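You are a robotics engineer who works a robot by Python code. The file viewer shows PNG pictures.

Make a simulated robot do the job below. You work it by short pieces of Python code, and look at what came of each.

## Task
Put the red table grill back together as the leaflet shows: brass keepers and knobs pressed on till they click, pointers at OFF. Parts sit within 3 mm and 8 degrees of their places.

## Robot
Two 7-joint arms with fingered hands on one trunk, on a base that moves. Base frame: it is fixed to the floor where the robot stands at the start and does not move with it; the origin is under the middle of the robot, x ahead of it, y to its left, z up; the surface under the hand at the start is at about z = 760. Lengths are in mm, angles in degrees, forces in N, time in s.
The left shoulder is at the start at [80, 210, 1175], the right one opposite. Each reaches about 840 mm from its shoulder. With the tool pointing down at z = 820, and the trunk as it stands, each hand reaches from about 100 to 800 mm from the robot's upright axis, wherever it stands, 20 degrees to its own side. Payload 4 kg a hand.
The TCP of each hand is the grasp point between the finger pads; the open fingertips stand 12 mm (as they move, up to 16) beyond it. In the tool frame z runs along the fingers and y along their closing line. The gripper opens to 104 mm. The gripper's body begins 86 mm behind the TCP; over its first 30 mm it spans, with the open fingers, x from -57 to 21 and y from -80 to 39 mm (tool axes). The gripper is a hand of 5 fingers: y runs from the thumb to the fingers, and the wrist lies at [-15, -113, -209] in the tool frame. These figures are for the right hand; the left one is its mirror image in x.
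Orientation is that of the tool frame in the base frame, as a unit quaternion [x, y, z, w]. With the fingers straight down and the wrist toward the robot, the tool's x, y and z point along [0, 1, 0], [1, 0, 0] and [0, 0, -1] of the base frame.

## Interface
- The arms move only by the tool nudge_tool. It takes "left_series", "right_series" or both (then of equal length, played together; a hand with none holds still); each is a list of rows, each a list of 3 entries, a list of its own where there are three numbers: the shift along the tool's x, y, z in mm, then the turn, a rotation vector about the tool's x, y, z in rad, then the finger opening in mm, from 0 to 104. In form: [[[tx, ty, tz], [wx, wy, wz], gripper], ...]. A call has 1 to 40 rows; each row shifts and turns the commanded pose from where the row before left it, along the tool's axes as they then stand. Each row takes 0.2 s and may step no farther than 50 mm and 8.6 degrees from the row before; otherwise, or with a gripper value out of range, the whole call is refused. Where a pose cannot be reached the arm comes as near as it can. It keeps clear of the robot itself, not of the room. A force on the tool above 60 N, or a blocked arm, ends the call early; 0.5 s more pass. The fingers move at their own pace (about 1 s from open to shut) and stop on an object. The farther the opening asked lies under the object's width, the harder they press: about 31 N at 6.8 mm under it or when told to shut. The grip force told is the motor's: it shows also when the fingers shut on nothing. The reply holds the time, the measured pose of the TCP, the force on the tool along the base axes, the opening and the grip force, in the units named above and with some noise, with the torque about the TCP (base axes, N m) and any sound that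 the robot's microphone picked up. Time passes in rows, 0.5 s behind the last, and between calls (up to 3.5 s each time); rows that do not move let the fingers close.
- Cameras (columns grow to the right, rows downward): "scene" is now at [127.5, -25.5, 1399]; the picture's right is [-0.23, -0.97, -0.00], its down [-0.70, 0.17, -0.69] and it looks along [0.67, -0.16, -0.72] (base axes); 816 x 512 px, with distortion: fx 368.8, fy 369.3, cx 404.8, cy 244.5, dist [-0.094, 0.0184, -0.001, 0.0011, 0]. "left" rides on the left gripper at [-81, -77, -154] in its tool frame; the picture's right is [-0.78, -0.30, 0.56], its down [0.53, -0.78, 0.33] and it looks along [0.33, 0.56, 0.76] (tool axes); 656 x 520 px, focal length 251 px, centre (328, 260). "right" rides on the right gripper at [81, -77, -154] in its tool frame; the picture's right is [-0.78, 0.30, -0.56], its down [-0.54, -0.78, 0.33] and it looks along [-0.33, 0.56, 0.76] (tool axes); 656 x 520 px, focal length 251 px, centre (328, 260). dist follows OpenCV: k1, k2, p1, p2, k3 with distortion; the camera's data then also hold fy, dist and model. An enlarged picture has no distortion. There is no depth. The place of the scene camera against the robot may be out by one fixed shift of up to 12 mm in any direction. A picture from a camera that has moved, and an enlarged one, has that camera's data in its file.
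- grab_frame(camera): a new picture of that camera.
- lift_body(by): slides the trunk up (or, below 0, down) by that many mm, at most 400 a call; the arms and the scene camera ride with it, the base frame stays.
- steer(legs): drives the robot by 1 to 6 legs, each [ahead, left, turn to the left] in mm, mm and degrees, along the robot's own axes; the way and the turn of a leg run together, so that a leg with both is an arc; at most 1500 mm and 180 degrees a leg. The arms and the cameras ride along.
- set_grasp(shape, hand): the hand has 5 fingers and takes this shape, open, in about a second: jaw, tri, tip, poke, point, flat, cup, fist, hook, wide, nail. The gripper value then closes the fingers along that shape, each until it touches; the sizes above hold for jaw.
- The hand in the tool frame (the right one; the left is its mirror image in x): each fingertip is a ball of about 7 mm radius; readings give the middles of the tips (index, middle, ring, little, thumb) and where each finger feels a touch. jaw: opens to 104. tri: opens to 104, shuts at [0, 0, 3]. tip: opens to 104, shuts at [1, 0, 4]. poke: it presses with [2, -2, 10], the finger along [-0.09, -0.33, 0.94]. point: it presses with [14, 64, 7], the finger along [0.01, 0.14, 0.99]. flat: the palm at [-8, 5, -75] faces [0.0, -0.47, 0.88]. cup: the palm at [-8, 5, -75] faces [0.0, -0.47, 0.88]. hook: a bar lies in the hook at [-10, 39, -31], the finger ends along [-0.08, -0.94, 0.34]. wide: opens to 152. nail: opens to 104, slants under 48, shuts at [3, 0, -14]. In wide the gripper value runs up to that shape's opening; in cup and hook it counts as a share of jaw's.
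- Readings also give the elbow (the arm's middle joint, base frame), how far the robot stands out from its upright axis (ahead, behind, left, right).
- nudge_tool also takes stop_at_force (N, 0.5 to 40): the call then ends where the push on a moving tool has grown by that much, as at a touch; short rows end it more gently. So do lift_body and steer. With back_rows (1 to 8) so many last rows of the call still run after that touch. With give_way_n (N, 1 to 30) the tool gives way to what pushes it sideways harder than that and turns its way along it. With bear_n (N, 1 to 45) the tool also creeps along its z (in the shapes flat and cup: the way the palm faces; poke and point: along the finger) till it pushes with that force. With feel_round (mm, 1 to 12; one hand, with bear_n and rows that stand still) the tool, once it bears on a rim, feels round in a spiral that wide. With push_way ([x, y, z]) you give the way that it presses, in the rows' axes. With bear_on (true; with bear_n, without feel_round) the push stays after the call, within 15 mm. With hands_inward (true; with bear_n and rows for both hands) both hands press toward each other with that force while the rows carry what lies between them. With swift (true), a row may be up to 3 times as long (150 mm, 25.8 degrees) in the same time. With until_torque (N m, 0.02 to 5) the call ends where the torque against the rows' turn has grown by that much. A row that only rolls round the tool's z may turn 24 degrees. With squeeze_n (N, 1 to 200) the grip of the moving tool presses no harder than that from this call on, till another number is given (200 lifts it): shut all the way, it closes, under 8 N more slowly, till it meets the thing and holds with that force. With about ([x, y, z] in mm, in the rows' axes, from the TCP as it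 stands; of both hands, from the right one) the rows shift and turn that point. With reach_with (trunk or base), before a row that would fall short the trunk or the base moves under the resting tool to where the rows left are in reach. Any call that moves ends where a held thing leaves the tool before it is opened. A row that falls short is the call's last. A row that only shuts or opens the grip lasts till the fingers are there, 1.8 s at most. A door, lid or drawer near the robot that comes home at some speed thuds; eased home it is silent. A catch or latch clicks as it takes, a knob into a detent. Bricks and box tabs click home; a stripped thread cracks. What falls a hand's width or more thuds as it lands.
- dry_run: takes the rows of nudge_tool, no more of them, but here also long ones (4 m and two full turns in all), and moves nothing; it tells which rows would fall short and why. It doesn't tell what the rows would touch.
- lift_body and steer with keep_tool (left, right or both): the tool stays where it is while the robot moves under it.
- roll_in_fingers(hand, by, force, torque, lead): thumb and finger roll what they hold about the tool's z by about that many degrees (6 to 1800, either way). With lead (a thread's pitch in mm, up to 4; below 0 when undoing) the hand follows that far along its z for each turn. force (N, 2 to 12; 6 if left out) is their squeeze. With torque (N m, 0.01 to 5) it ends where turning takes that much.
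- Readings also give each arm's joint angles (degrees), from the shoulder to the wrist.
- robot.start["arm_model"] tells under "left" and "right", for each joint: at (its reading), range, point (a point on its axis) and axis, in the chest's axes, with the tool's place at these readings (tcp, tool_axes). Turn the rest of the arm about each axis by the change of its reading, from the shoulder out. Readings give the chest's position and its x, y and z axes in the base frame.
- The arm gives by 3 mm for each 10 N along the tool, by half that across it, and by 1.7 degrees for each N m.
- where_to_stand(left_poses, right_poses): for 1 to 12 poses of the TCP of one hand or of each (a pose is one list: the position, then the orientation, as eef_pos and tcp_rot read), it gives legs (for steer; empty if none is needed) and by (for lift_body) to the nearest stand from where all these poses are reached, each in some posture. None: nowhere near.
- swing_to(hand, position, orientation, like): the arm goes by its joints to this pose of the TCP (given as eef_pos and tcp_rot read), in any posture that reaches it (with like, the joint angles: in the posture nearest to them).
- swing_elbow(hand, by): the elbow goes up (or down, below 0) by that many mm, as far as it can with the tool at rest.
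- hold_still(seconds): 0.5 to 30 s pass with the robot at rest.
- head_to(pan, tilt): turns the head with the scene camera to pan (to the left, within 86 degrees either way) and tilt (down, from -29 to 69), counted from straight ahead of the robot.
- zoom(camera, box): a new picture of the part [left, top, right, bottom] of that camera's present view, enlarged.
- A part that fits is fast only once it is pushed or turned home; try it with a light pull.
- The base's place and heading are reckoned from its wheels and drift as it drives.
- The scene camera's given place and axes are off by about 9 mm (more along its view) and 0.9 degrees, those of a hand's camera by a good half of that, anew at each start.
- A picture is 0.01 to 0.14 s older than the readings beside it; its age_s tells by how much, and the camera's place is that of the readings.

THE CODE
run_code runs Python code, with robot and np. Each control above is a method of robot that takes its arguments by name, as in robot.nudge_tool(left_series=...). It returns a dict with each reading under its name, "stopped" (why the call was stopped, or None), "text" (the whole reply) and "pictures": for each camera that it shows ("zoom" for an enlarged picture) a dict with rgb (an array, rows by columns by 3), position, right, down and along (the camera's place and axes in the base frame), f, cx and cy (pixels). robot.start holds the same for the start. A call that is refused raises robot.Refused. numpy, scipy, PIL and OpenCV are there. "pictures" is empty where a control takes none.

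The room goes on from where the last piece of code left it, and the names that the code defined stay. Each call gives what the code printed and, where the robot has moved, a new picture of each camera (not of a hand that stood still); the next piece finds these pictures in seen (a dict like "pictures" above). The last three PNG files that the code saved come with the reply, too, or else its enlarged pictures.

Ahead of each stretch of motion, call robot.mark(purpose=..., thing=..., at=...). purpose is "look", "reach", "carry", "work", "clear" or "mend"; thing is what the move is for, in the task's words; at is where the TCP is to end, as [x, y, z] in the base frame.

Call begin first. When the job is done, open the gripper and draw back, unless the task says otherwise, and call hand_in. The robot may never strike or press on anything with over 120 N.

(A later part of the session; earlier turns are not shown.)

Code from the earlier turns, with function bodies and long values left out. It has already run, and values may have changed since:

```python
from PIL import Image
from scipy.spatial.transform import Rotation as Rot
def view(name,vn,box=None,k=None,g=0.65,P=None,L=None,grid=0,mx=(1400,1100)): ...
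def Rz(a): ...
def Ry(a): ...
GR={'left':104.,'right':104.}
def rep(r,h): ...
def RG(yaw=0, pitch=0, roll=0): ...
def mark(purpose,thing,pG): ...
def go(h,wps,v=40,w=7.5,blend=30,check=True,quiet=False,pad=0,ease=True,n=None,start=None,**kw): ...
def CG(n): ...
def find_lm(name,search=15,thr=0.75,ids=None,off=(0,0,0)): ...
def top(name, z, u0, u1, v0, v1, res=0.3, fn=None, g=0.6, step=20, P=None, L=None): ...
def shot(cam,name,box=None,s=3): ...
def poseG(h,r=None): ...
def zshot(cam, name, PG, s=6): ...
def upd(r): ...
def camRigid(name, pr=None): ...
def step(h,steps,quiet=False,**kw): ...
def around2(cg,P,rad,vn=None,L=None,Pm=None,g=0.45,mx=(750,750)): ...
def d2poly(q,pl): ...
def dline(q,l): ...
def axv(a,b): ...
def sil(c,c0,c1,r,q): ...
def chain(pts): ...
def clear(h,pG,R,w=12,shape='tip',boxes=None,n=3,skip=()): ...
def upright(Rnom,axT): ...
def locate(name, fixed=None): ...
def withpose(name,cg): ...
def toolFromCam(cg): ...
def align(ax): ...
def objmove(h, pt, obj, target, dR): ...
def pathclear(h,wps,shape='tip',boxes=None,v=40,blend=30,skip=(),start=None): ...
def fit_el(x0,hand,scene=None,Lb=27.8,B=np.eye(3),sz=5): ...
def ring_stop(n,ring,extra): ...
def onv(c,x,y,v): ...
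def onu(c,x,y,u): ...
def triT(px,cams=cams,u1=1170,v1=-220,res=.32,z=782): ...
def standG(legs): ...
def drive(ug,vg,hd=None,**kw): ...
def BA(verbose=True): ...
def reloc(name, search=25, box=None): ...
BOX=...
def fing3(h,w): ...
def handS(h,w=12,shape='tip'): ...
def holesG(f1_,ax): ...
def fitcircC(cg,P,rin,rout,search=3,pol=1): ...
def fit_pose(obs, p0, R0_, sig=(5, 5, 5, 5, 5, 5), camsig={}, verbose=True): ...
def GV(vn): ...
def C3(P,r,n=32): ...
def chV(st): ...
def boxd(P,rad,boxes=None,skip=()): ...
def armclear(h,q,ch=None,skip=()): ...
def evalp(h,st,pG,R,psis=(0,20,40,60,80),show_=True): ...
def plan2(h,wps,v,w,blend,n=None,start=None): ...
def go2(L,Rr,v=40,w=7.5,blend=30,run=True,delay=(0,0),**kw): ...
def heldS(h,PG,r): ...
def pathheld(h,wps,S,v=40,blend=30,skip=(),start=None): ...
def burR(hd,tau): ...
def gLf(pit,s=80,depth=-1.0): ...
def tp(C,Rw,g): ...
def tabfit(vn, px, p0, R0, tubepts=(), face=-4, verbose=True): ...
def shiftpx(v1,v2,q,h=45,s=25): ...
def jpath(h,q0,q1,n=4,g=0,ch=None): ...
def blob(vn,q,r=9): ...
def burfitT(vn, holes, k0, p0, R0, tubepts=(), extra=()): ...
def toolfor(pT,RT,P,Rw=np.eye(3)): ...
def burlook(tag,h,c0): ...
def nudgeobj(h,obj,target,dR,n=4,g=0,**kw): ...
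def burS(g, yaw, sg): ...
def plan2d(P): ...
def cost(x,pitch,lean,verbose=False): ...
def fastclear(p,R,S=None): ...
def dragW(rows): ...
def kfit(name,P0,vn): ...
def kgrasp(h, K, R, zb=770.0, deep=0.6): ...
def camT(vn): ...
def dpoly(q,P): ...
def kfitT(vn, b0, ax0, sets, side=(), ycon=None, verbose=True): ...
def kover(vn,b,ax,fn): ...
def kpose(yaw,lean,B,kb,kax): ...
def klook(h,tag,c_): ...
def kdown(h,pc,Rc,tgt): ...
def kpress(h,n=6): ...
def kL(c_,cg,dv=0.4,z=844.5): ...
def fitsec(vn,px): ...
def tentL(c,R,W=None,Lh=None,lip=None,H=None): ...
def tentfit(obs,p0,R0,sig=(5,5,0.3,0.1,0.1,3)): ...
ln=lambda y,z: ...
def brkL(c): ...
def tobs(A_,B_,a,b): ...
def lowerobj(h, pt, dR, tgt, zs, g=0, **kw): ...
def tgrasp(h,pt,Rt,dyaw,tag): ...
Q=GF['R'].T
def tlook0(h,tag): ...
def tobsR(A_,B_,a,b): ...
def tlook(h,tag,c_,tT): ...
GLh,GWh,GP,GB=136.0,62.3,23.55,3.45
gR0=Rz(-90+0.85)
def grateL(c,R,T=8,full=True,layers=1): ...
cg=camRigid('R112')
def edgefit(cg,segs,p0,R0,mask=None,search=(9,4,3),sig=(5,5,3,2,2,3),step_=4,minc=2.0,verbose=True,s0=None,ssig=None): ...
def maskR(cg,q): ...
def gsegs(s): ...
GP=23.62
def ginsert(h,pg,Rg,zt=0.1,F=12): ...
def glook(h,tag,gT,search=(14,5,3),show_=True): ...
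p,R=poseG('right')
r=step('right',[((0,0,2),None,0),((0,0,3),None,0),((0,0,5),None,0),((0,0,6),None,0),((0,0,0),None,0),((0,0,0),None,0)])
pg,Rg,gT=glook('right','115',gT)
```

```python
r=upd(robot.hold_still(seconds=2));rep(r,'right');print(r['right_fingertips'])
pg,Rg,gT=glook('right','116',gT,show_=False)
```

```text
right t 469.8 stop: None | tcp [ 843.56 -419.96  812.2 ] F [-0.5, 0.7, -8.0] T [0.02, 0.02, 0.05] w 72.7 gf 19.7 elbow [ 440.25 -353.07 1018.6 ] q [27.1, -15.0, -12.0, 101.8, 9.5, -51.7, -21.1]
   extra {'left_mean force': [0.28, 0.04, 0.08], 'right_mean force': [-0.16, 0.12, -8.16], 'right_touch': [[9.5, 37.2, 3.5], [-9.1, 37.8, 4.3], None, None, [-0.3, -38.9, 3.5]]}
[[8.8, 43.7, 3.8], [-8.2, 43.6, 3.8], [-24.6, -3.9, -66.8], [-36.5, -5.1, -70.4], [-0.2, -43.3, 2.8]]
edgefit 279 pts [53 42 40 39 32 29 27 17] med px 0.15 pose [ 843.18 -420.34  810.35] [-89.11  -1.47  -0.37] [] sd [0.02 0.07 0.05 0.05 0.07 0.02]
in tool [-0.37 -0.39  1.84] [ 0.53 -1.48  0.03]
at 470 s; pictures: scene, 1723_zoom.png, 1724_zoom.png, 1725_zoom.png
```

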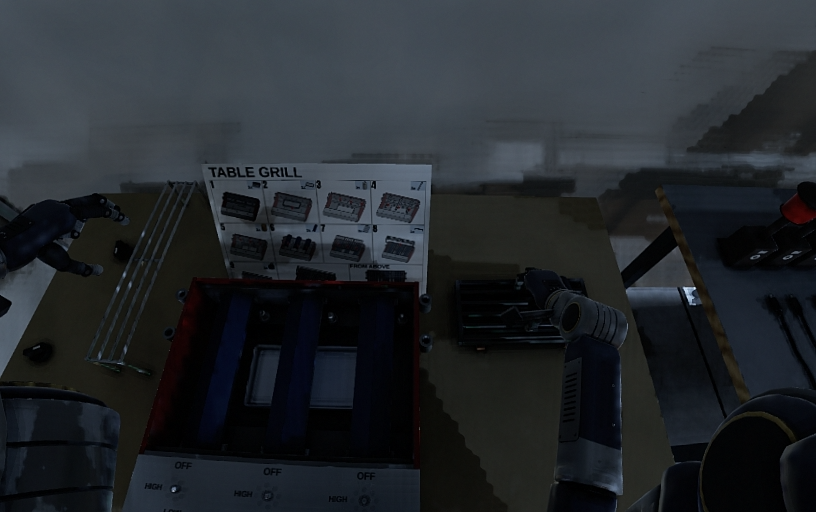

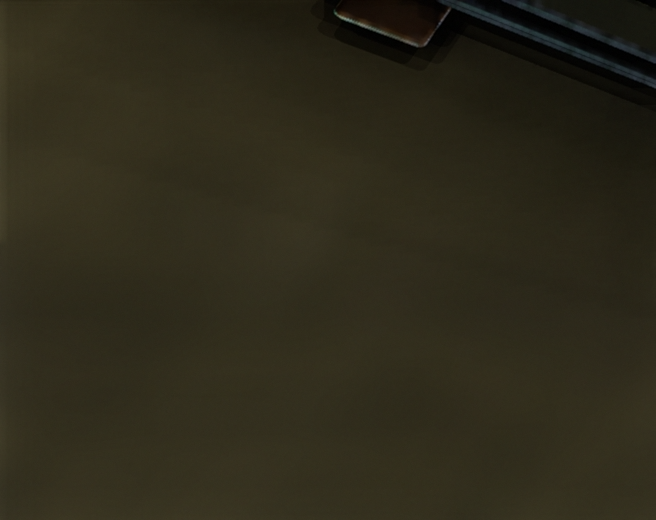

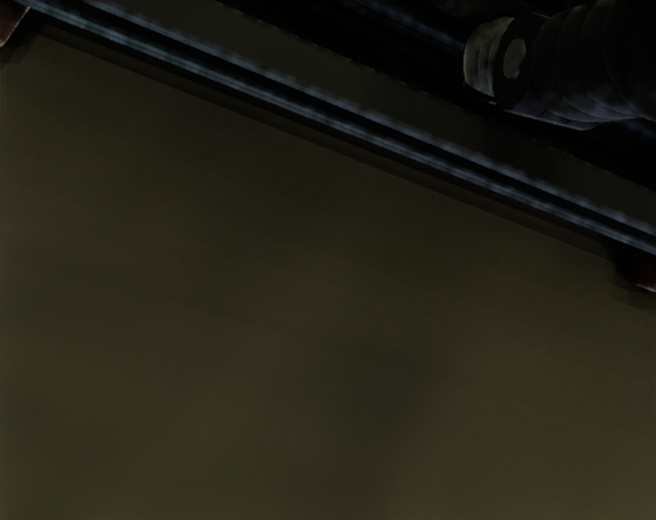

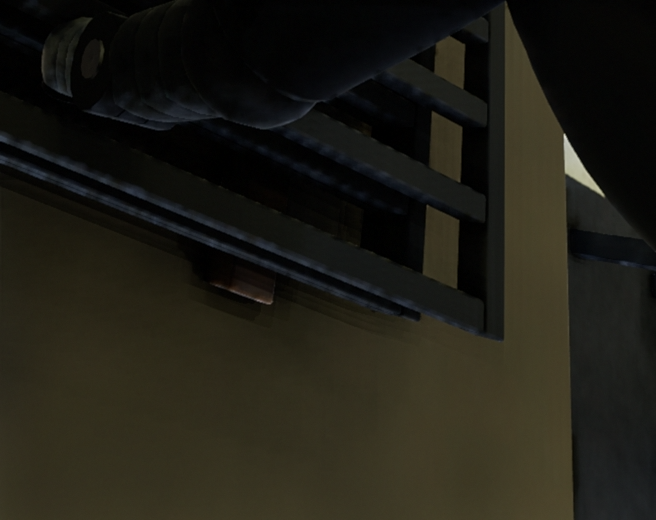

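```python
BOX['grates']=([777,-557,760],[907,-282,788.5])
gS_=np.array([[x,y,6.5,5] for x in np.linspace(-132,132,23) for y in np.linspace(-58,58,7)])
wps=[([835,-420,900],RG(3,0.4,0),0),([790,-390,962],RG(30,0.4,0),0),([712,-200,962],RG(82,0.4,1),0),([698,40,962],RG(90,0.4,1.5),0),([697,130,952],RG(90,0.4,1.5),0)]
print((Q@RG(90,0.4,1.5)@gT[1]).round(3))
print(pathheld('right',wps,gS_,blend=45,skip=('grates',)),pathclear('right',wps,'tri',blend=45,skip=('grates',)))
rows=plan2('right',wps,25,5,45);print(len(rows));print(robot.dry_run(right_series=rows)['text'][:300])
```

```text
[[ 1.  0.  0.]
 [-0.  1.  0.]
 [-0. -0.  1.]]
((11.5, 'back2'), [697.0, 130.0, 952.0]) ((25.0, 'wallR', [-0.0, -11.0, 3.0]), [712.0, -183.0, 962.0])
35
every row is in reach
right fingertips at the last pose, as now bent (base frame): [[701.0, -103.0, 950.0], [719.0, -107.0, 949.0], [725.0, -157.0, 1018.0], [736.0, -161.0, 1022.0], [690.0, -189.0, 950.0]]
at 470 s; pictures: scene
```

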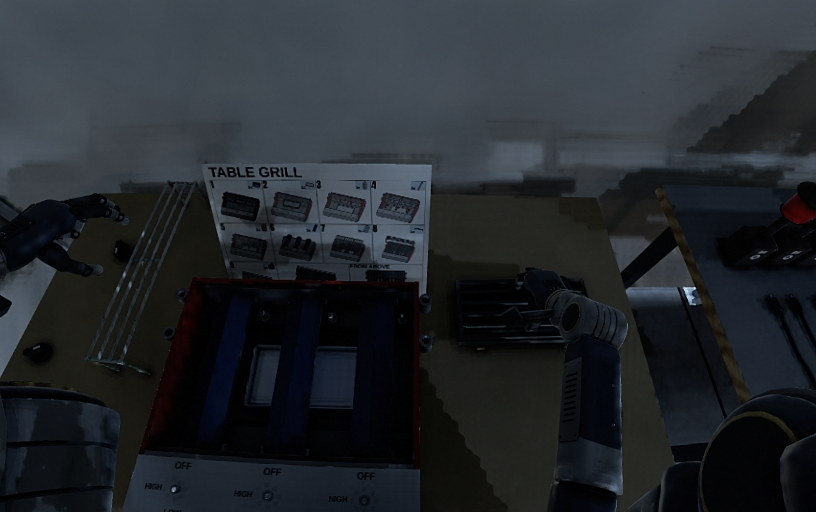

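```python
wps[-1]=([697,130,958],RG(90,0.4,1.5),0)
r=go('right',wps,v=25,w=5,blend=45,pad=1);print(r.get('heard'))
def glookG(tag,gT,c_,search=(25,10,4,3)):
    n='R'+tag;shot('right',n,None,3);find_lm(n,search=12);cg=withpose(n,locate(n));pc,Rc=toolFromCam(cg)
    pg,Rg,s=edgefit(cg,gsegs,pc+Rc@gT[0],Rc@gT[1],mask=maskR,search=search,sig=(2,0.7,2,2,5,2));gT=(Rc.T@(pg-pc),Rc.T@Rg);print('in tool',gT[0].round(2),(Rot.from_matrix(gT[1]@np.diag([-1,1,-1.]).T).as_rotvec(degrees=True)).round(2))
    view(cg,'a',box=[0,200,1550,1560],g=0.45,L=grateL(pg,Rg,0),mx=(1400,1250))
    zshot('scene','S'+tag,np.array([[u,c_+v,z] for u in(545,850) for v in(-80,80) for z in(915,950)]),5);view(CG('S'+tag),'c',g=0.4,L=grateL(pg,Rg,9,False),mx=(1100,1300))
    return pg,Rg,gT,cg
pg,Rg,gT,cg=glookG('117',gT,130)
```

```text
right t 477.8 stop: None | tcp [696.91 130.2  957.7 ] F [-0.6, -0.3, -7.4] T [-0.02, -0.01, 0.01] w 72.8 gf 19.9 elbow [ 683.73 -277.06 1075.4 ] q [-42.2, 44.2, -41.3, 69.9, 34.7, -66.9, -8.1]
   extra {'right_touch': [[8.4, 37.6, 4.0], [-8.9, 38.1, 4.3], None, None, [0.0, -38.3, 3.0]], "right joints allow a turn about the tool's z of": [120.0, -70.0]}
None
locate R117 5 pts, shift [-1.87 -1.17  0.7  -0.1  -0.22 -0.17] med res 0.46 max 1.9
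edgefit 248 pts [33 27 41 39 33 29 29 17] med px 0.20 pose [695.58 128.27 954.05] [ 0.02  0.58 -0.1 ] [] sd [0.07 0.03 0.05 0.07 0.05 0.02]
in tool [-0.97 -0.36  3.92] [ 0.49 -0.81 -0.12]
at 478 s; pictures: scene, right, a.png, c.png
```

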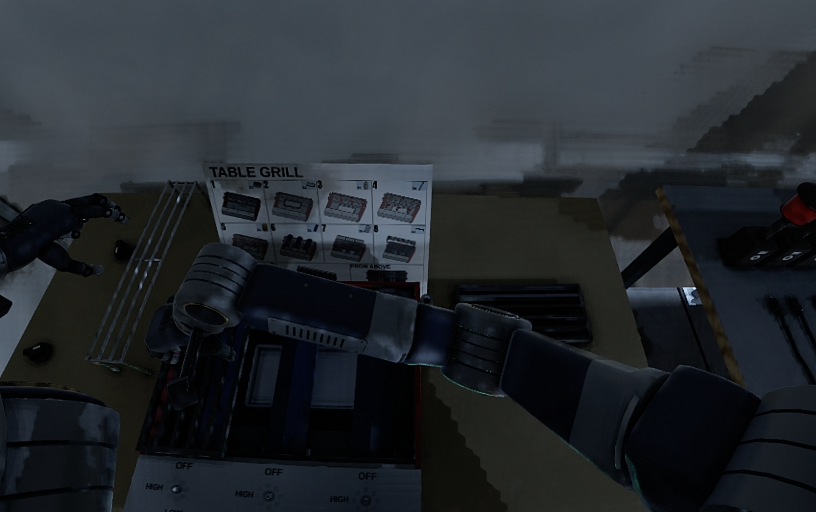

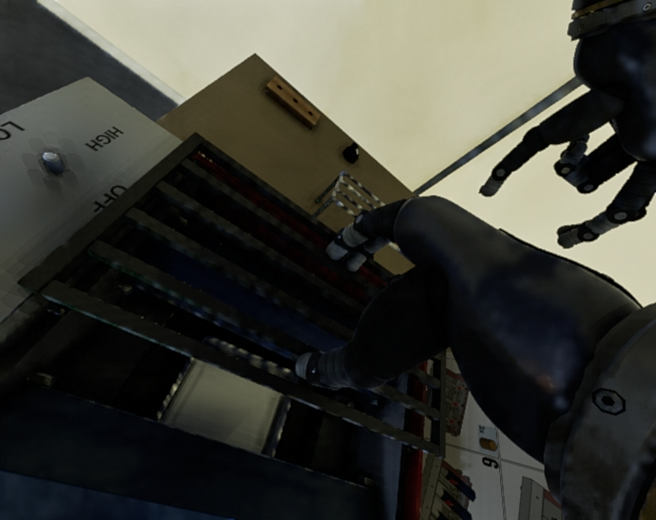

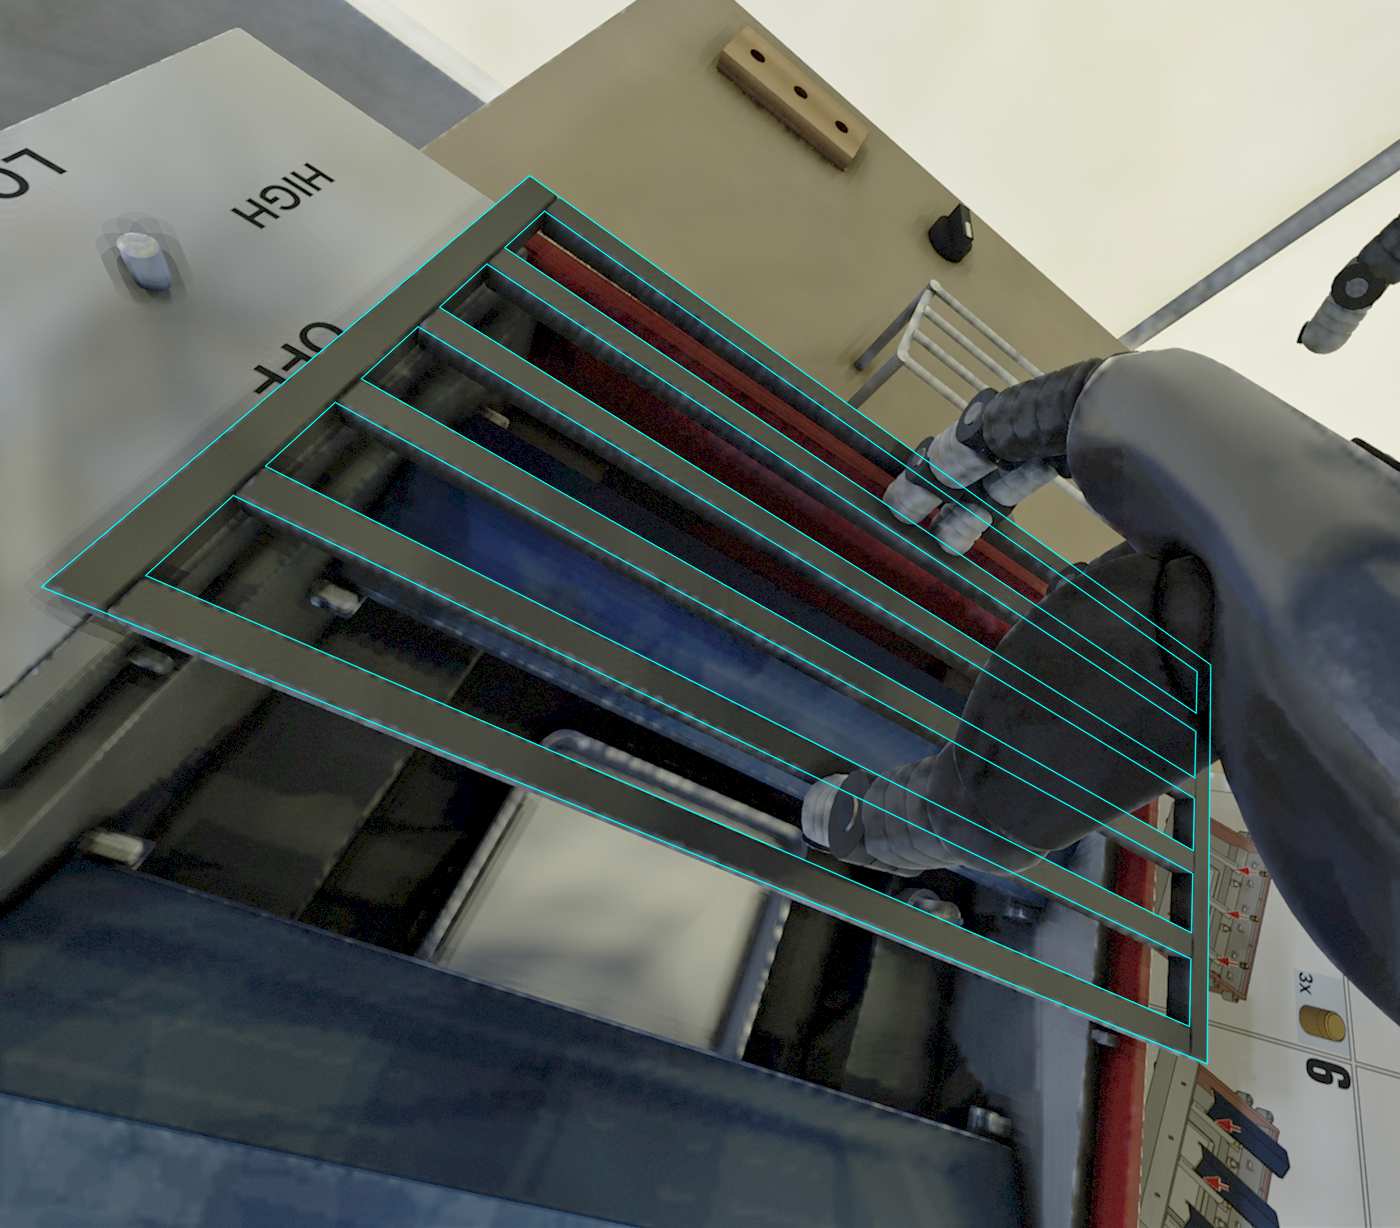

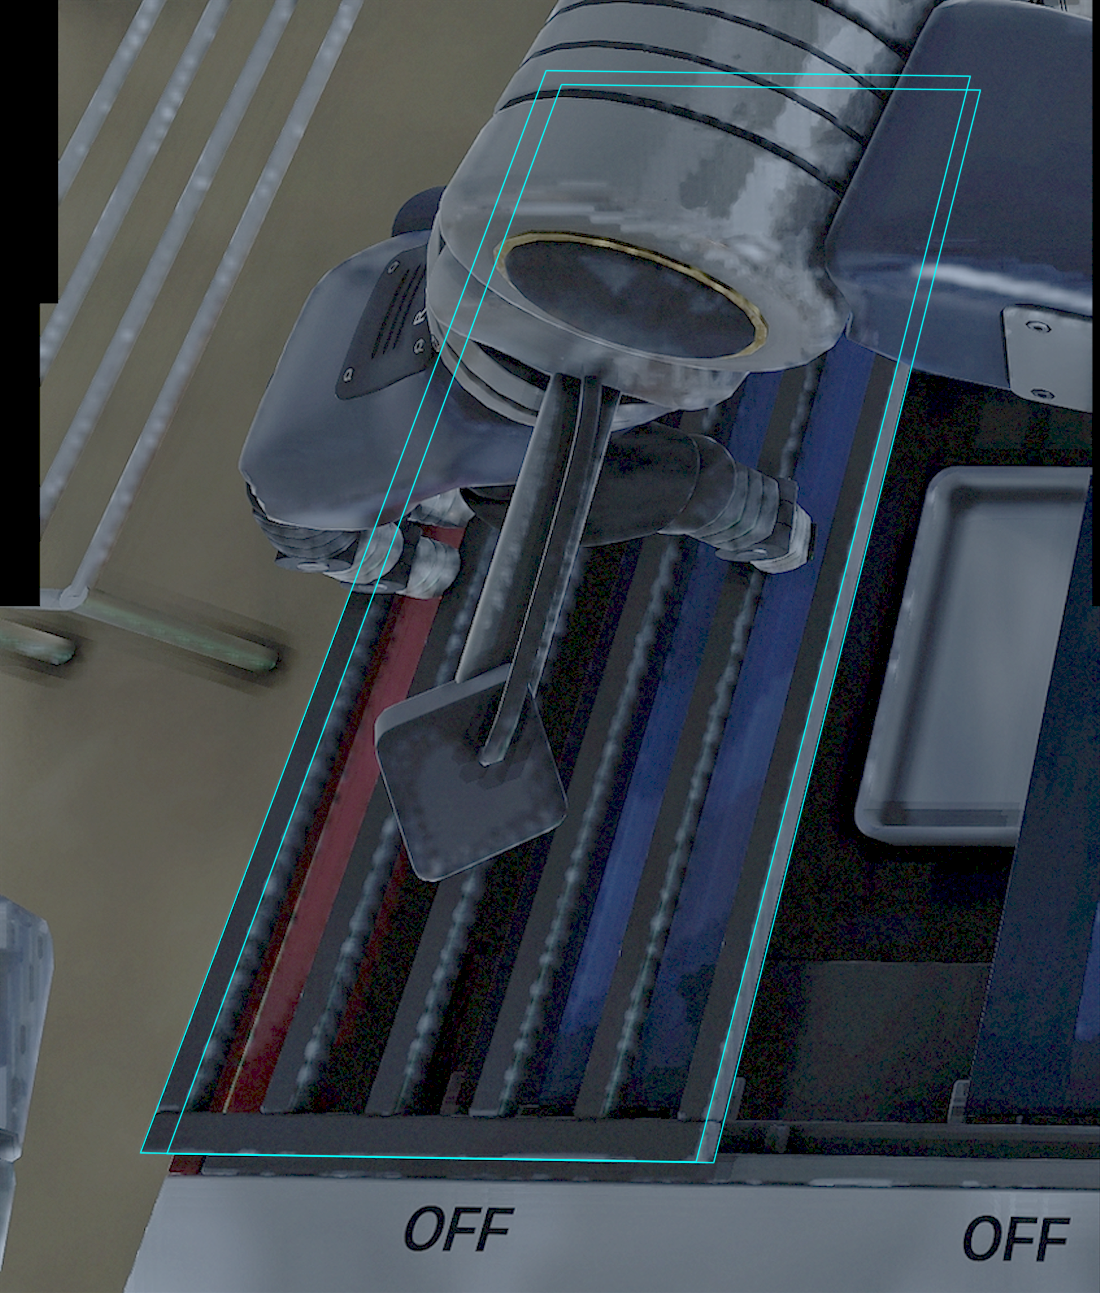

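```python
c4=CG('S104');c5=CG('S110');print(c4['position'],c5['position'])
a=top(c4,926,540,585,30,210,res=0.13,g=0.4,step=10);b=top(c4,926,815,850,30,210,res=0.13,g=0.4,step=10)
c=top(c5,926,540,585,-210,-30,res=0.13,g=0.4,step=10);d=top(c5,926,815,850,-210,-30,res=0.13,g=0.4,step=10)
Image.fromarray(np.vstack([b,a,d,c])).save('b.png')
```

```text
[ 560.36  138.44 1502.71] [ 559.69 -180.79 1502.71]
at 478 s; pictures: b.png
```

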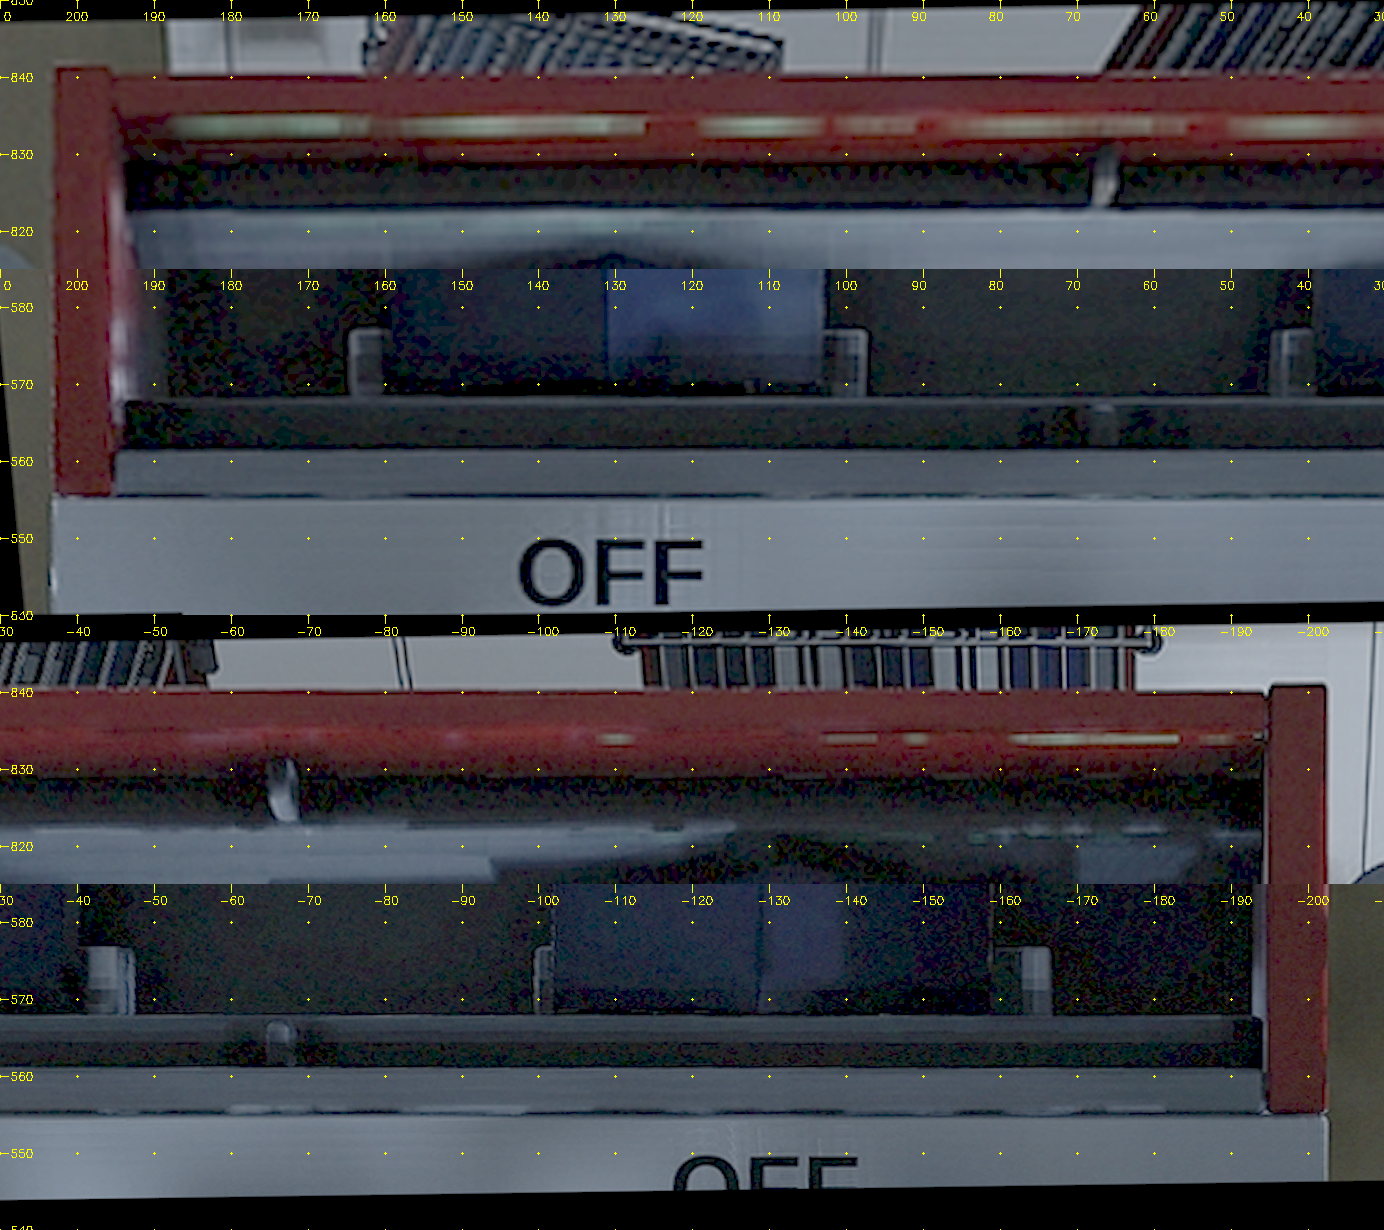

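```python
z0=poseG('right')[0][2]
def lower2(h,pt,dR,tgt,zs,ws=(.25,.4,.35),g=0,**kw):
    p=poseG(h)[0];p1,_=objmove(h,p,pt,[tgt[0],tgt[1],pt[2]],dR);d=p1-p;rv=Rot.from_matrix(dR).as_rotvec();S=[];z=pt[2]
    for i,zz in enumerate(zs):
        a=ws[i] if i<len(ws) else 0
        S.append((d*a+[0,0,zz-z],Rot.from_rotvec(rv*a).as_matrix() if a else None,g));z=zz
    return step(h,S,**kw)
r=lower2('right',pg,Rg.T,[698.2,130.9],[952.5,949.5,945.5,941.5,938,935,932,929,926,923.5,921,918.5,916],stop_at_force=6)
print('top',pg[2]+poseG('right')[0][2]-z0,r.get('heard'))
pg,Rg,gT,cg=glookG('118',gT,130)
```

```text
right t 480.7 stop: None | tcp [698.23 131.55 924.  ] F [-1.1, -0.3, -2.2] T [-0.01, 0.0, 0.03] w 72.7 gf 20.1 elbow [ 674.65 -278.63 1070.2 ] q [-42.9, 42.2, -41.7, 65.6, 34.0, -61.5, -10.3]
   extra {'right_touch': [[9.3, 37.5, 3.9], [-8.9, 37.5, 4.6], None, None, [0.5, -39.1, 3.1]], "right joints allow a turn about the tool's z of": [120.0, -60.0]}
top 920.3542706107596 None
locate R118 5 pts, shift [-1.59 -0.15  0.32 -0.13 -0.2  -0.07] med res 0.33 max 31.4
edgefit 278 pts [40 44 43 39 34 30 30 18] med px 0.29 pose [695.6  130.32 920.92] [-0.05 -0.18 -0.42] [] sd [0.09 0.03 0.06 0.08 0.06 0.02]
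in tool [ 0.71 -0.6   3.  ] [ 0.78 -1.14 -0.04]
at 481 s; pictures: scene, right, a.png, c.png
```

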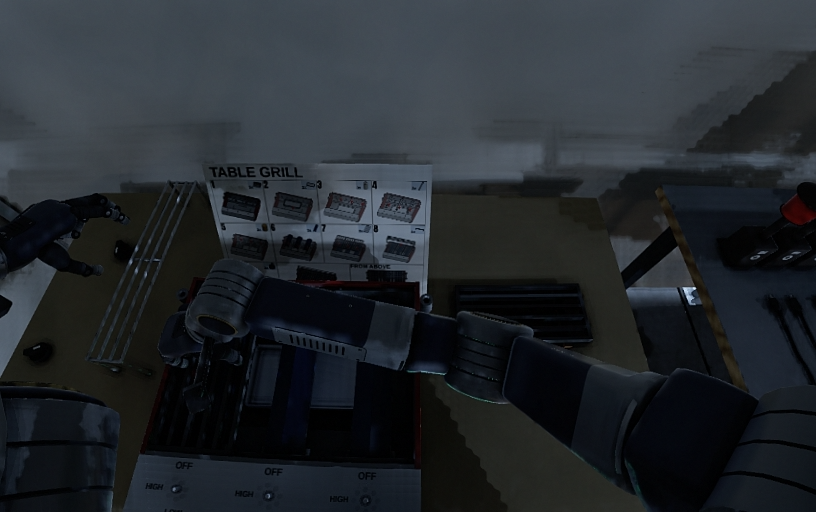

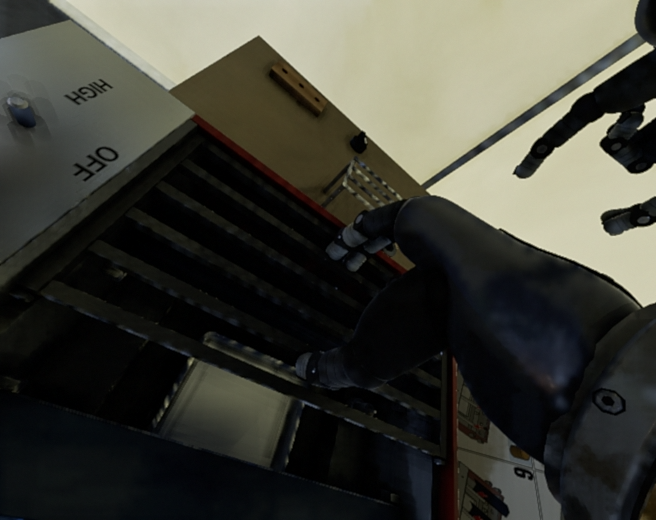

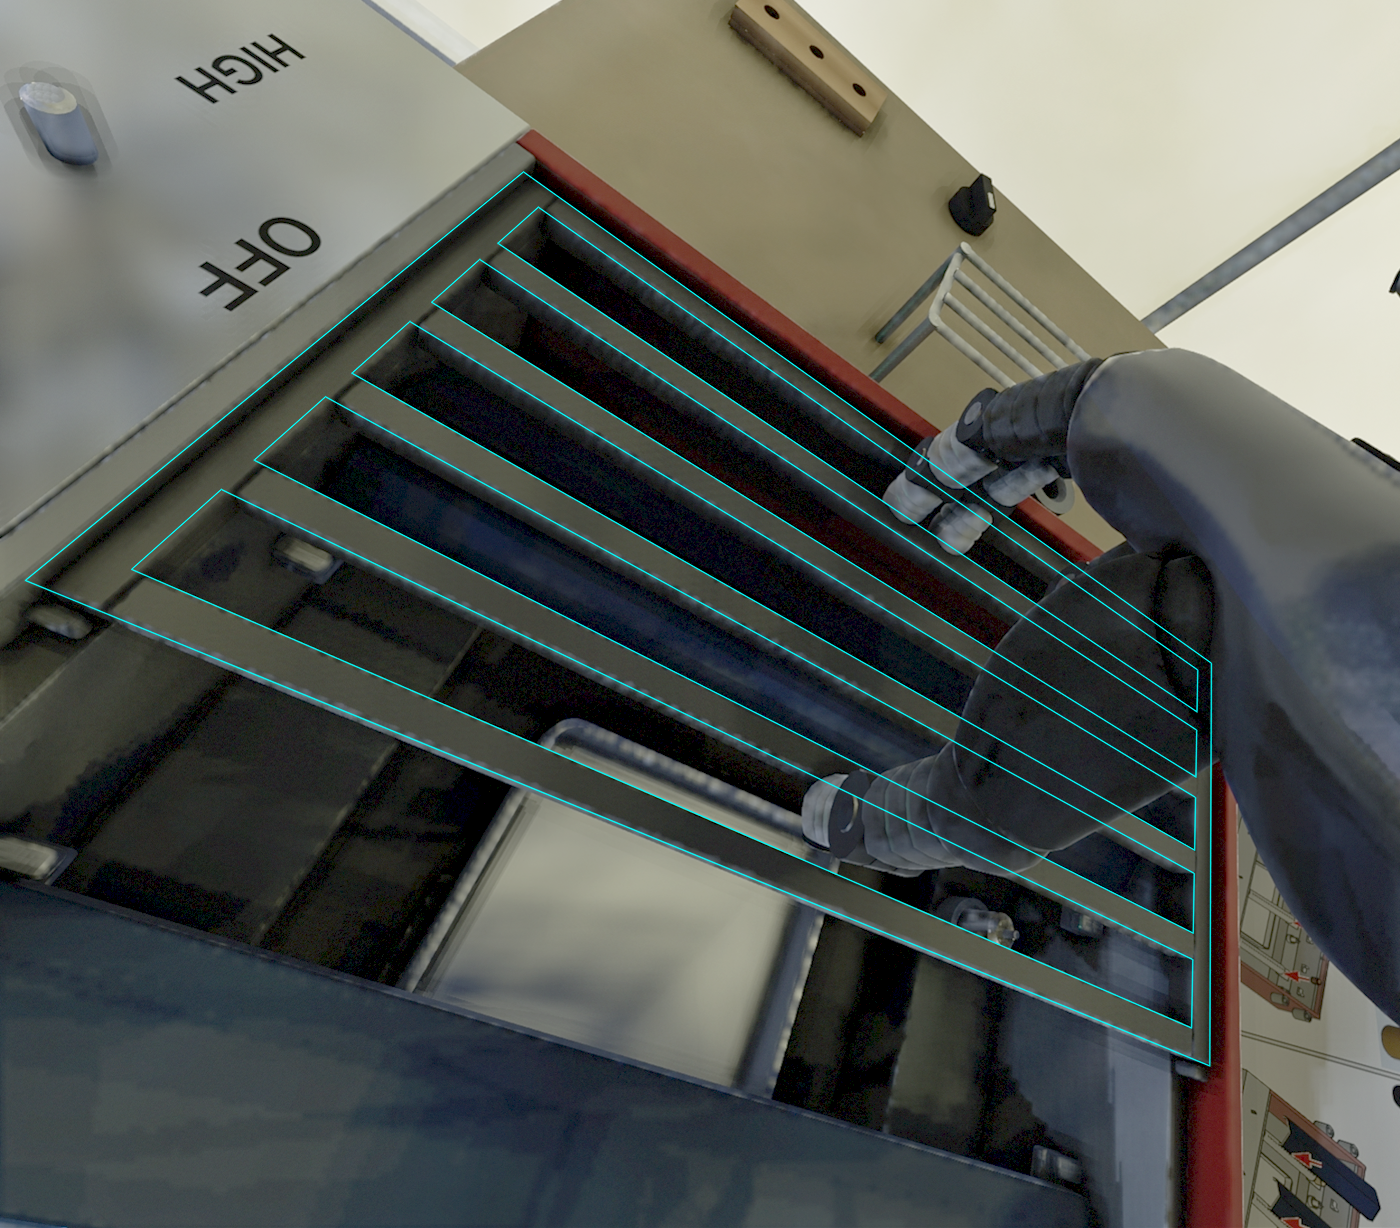

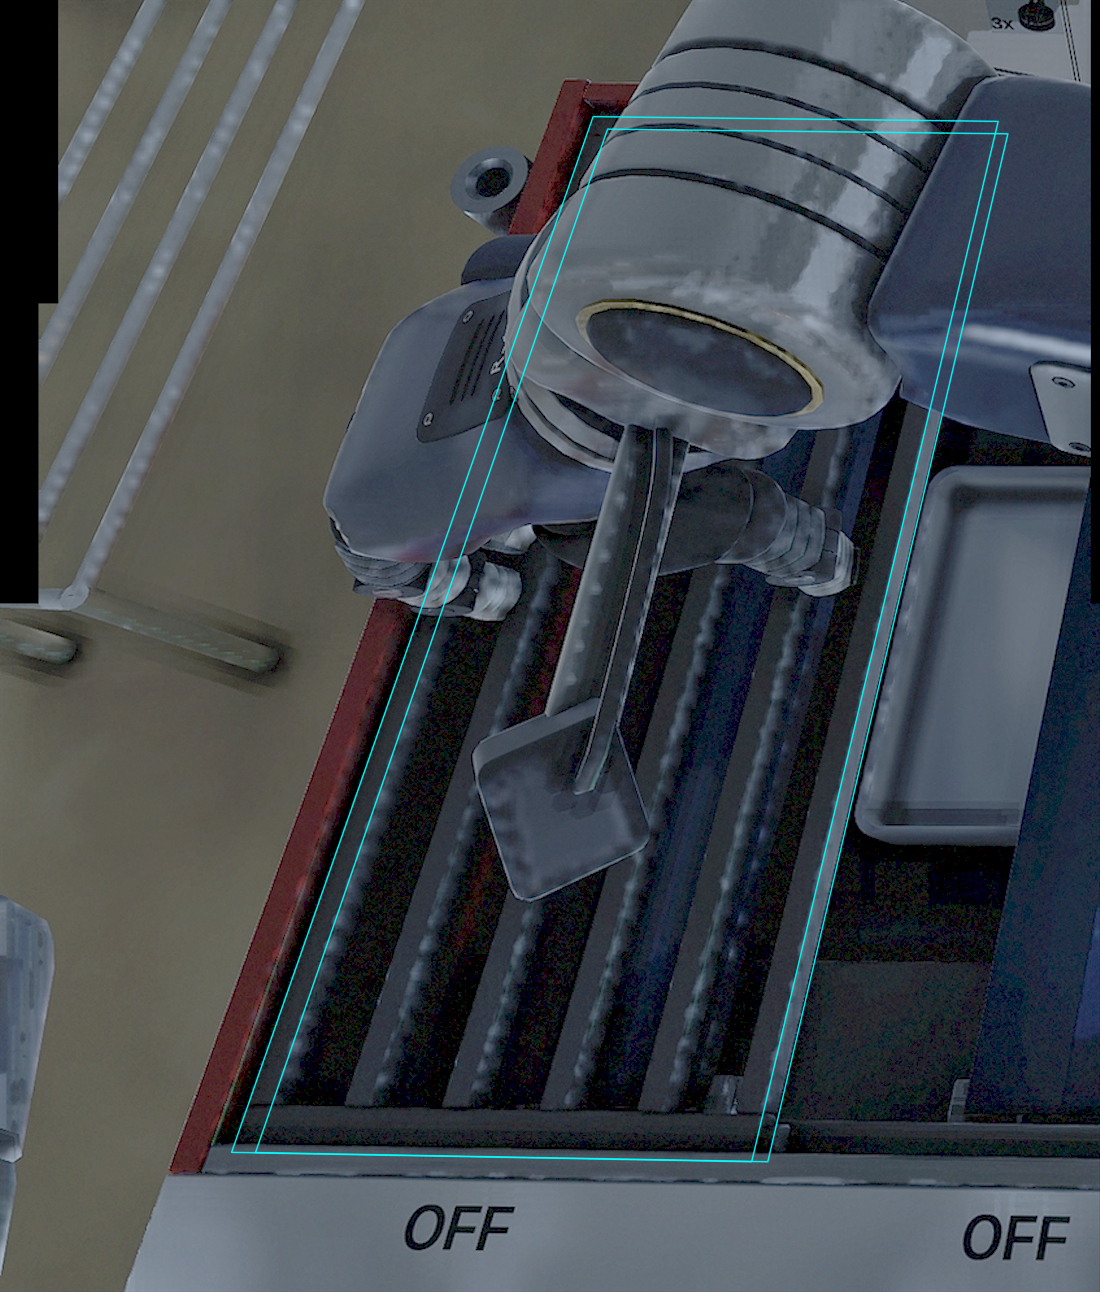

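```python
mark('clear','grate',[698,131,945])
r=step('right',[((0,0,-1.2),None,0),((0,0,0),None,78),((0,0,0),None,78),((0,0,3),None,78),((0,0,6),None,78),((0,0,10),None,78)]);print(r.get('heard'))
BOX['g130']=([562,68,911],[834,193,920.5])
wps=[([700,110,968],RG(90,0.4,1),80),([712,-200,972],RG(80,0.4,0),84),([790,-380,955],RG(30,0.4,0),84),([840,-418,870],RG(2,0.4,0),84),([842.0,-419.5,809],RG(0.85,0.4,0),79)]
print(pathclear('right',wps,'tri',blend=40,skip=('g130',)))
mark('reach','grate',[842.3,-419.8,788])
r=go('right',wps,v=40,blend=40,pad=2);print(r['right_fingertips'])
p,R=poseG('right');pg,Rg,gT0=glook('right','119',(R.T@(np.array([842.3,-419,788.3])-p),R.T@gR0))
```

```text
right t 482.8 stop: None | tcp [699.68 132.82 938.9 ] F [-0.4, 0.5, 0.0] T [-0.01, -0.03, 0.02] w 77.8 gf 0.0 elbow [ 680.14 -274.94 1073.  ] q [-42.9, 43.4, -41.3, 67.0, 34.2, -63.8, -9.5]
   extra {"right joints allow a turn about the tool's z of": [120.0, -70.0]}
None
((9.2, 'grates', [-0.0, -46.0, 3.0]), [842.0, -419.0, 809.0])
right t 488.0 stop: None | tcp [ 842.83 -419.52  810.5 ] F [0.6, 0.3, 0.1] T [0.01, -0.02, 0.02] w 79.3 gf 0.1 elbow [ 438.72 -353.54 1019.1 ] q [29.5, -15.5, -13.5, 101.4, 9.9, -50.9, -22.5]
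   extra {'left_mean force': [-0.29, 0.14, 0.27], 'right_mean force': [-0.19, 0.16, -0.15], "right joints allow a turn about the tool's z of": [120.0, -210.0]}
[[7.6, 46.9, 4.1], [-9.2, 46.8, 3.7], [-24.5, -6.9, -55.6], [-37.6, -6.9, -62.8], [-0.7, -47.9, 2.9]]
edgefit 304 pts [59 41 42 41 44 38 22 17] med px 0.18 pose [ 842.85 -419.83  789.99] [-88.85  -0.17   0.01] [] sd [0.03 0.07 0.06 0.05 0.07 0.02]
in tool [-0.24 -0.14 20.51] [ 0.42  0.03 -0.13]
at 488 s; pictures: scene, right, a.png
```

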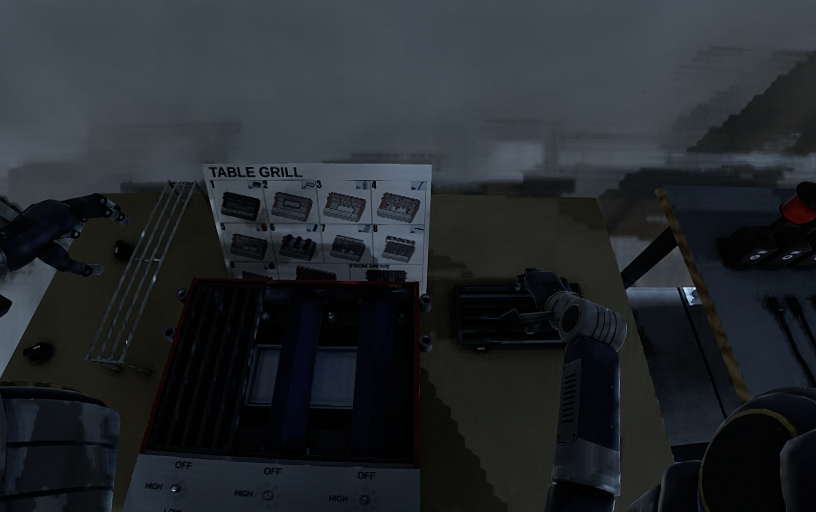

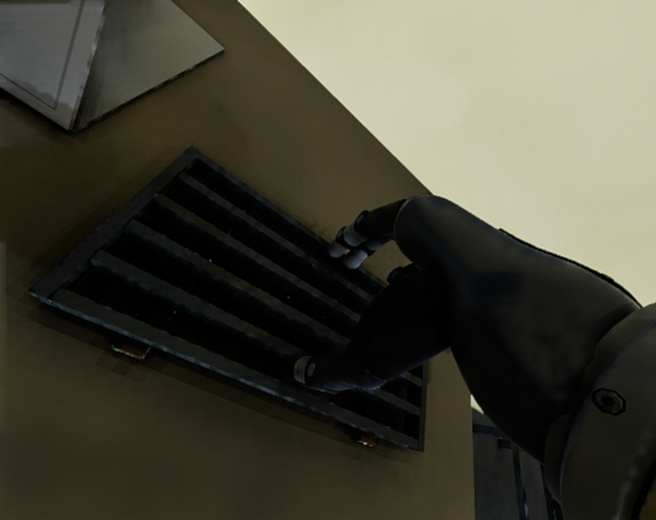

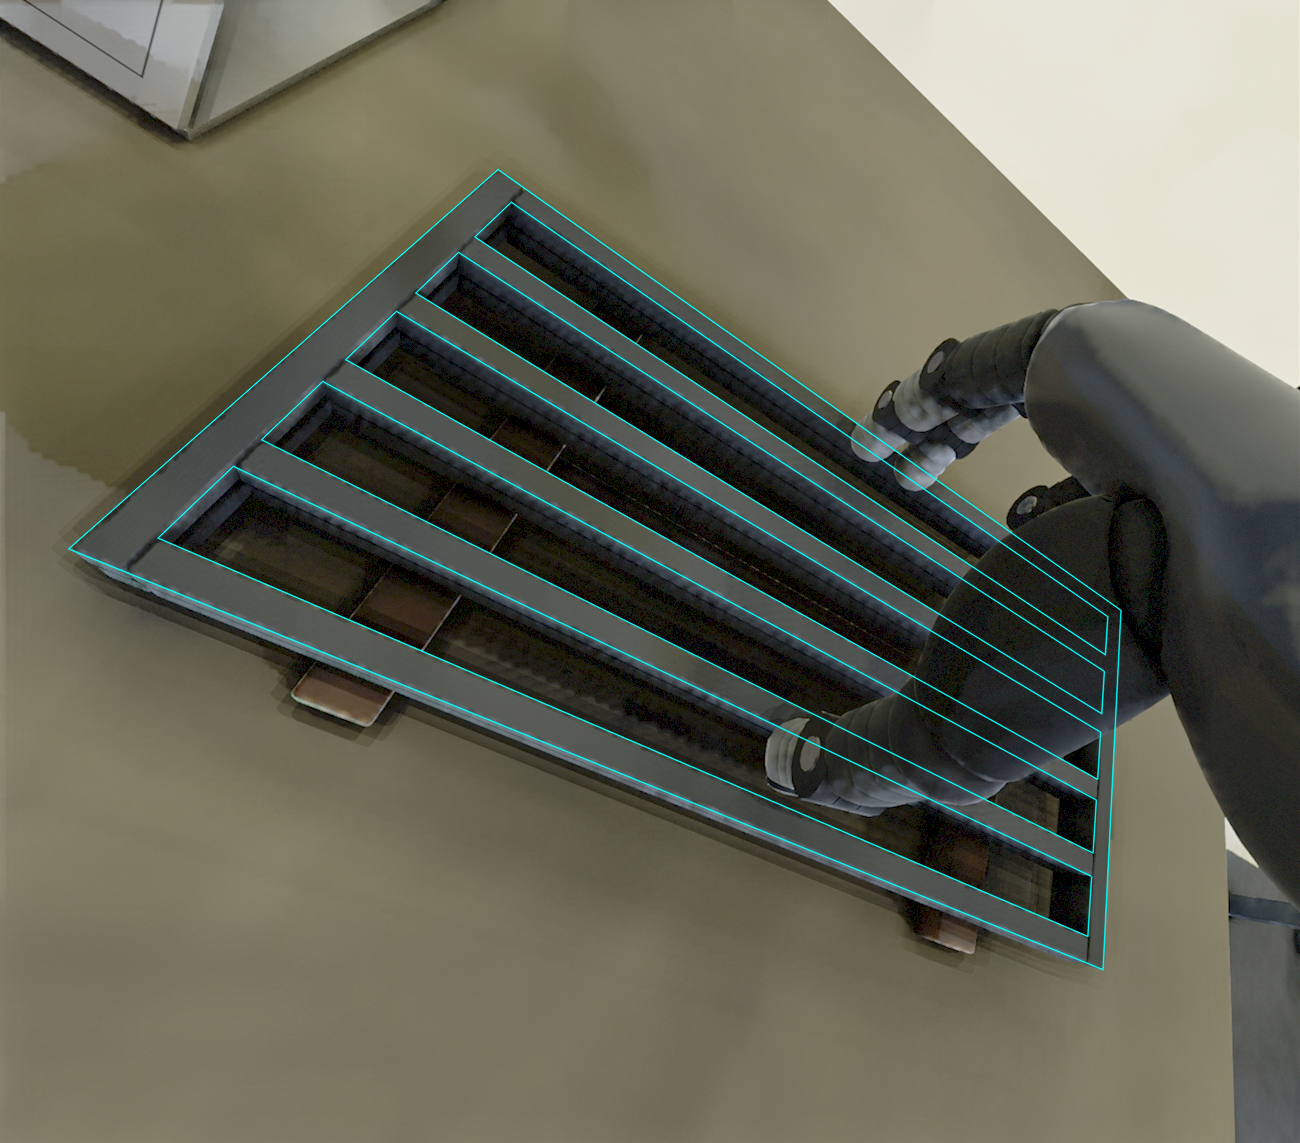

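```python
GR['right']=76
r=ginsert('right',pg,Rg,zt=-2.4,F=14);print(r['right_fingertips'])
p,R=poseG('right');pg,Rg,gT=glook('right','120',(R.T@(pg-p),R.T@Rg),show_=False)
```

```text
move [  0.44  -0.31 -22.91] 0.13102810705614787
right t 490.5 stop: None | tcp [ 842.24 -420.48  789.5 ] F [-3.4, 0.2, 5.7] T [-0.13, -0.23, -0.05] w 75.3 gf 0.1 elbow [ 438.72 -353.54 1019.1 ] q [29.2, -15.4, -13.1, 97.2, 10.7, -46.2, -23.7]
   extra {'right_touch': [None, [-7.3, 51.0, 1.5], None, None, [0.5, -40.3, 2.9]], "right joints allow a turn about the tool's z of": [150.0, -180.0]}
[[8.3, 45.1, 4.1], [-8.5, 43.9, 3.9], [-24.5, -6.9, -55.6], [-35.8, -8.0, -61.6], [-0.7, -47.9, 2.9]]
edgefit 280 pts [53 45 43 39 32 30 20 18] med px 0.15 pose [ 841.65 -420.63  789.13] [-88.97  -0.07  -0.1 ] [] sd [0.02 0.06 0.05 0.04 0.06 0.02]
in tool [-0.13 -0.6   0.36] [ 1.03  0.24 -0.26]
at 491 s; pictures: scene, right, 1794_zoom.png, 1795_zoom.png, 1796_zoom.png
```

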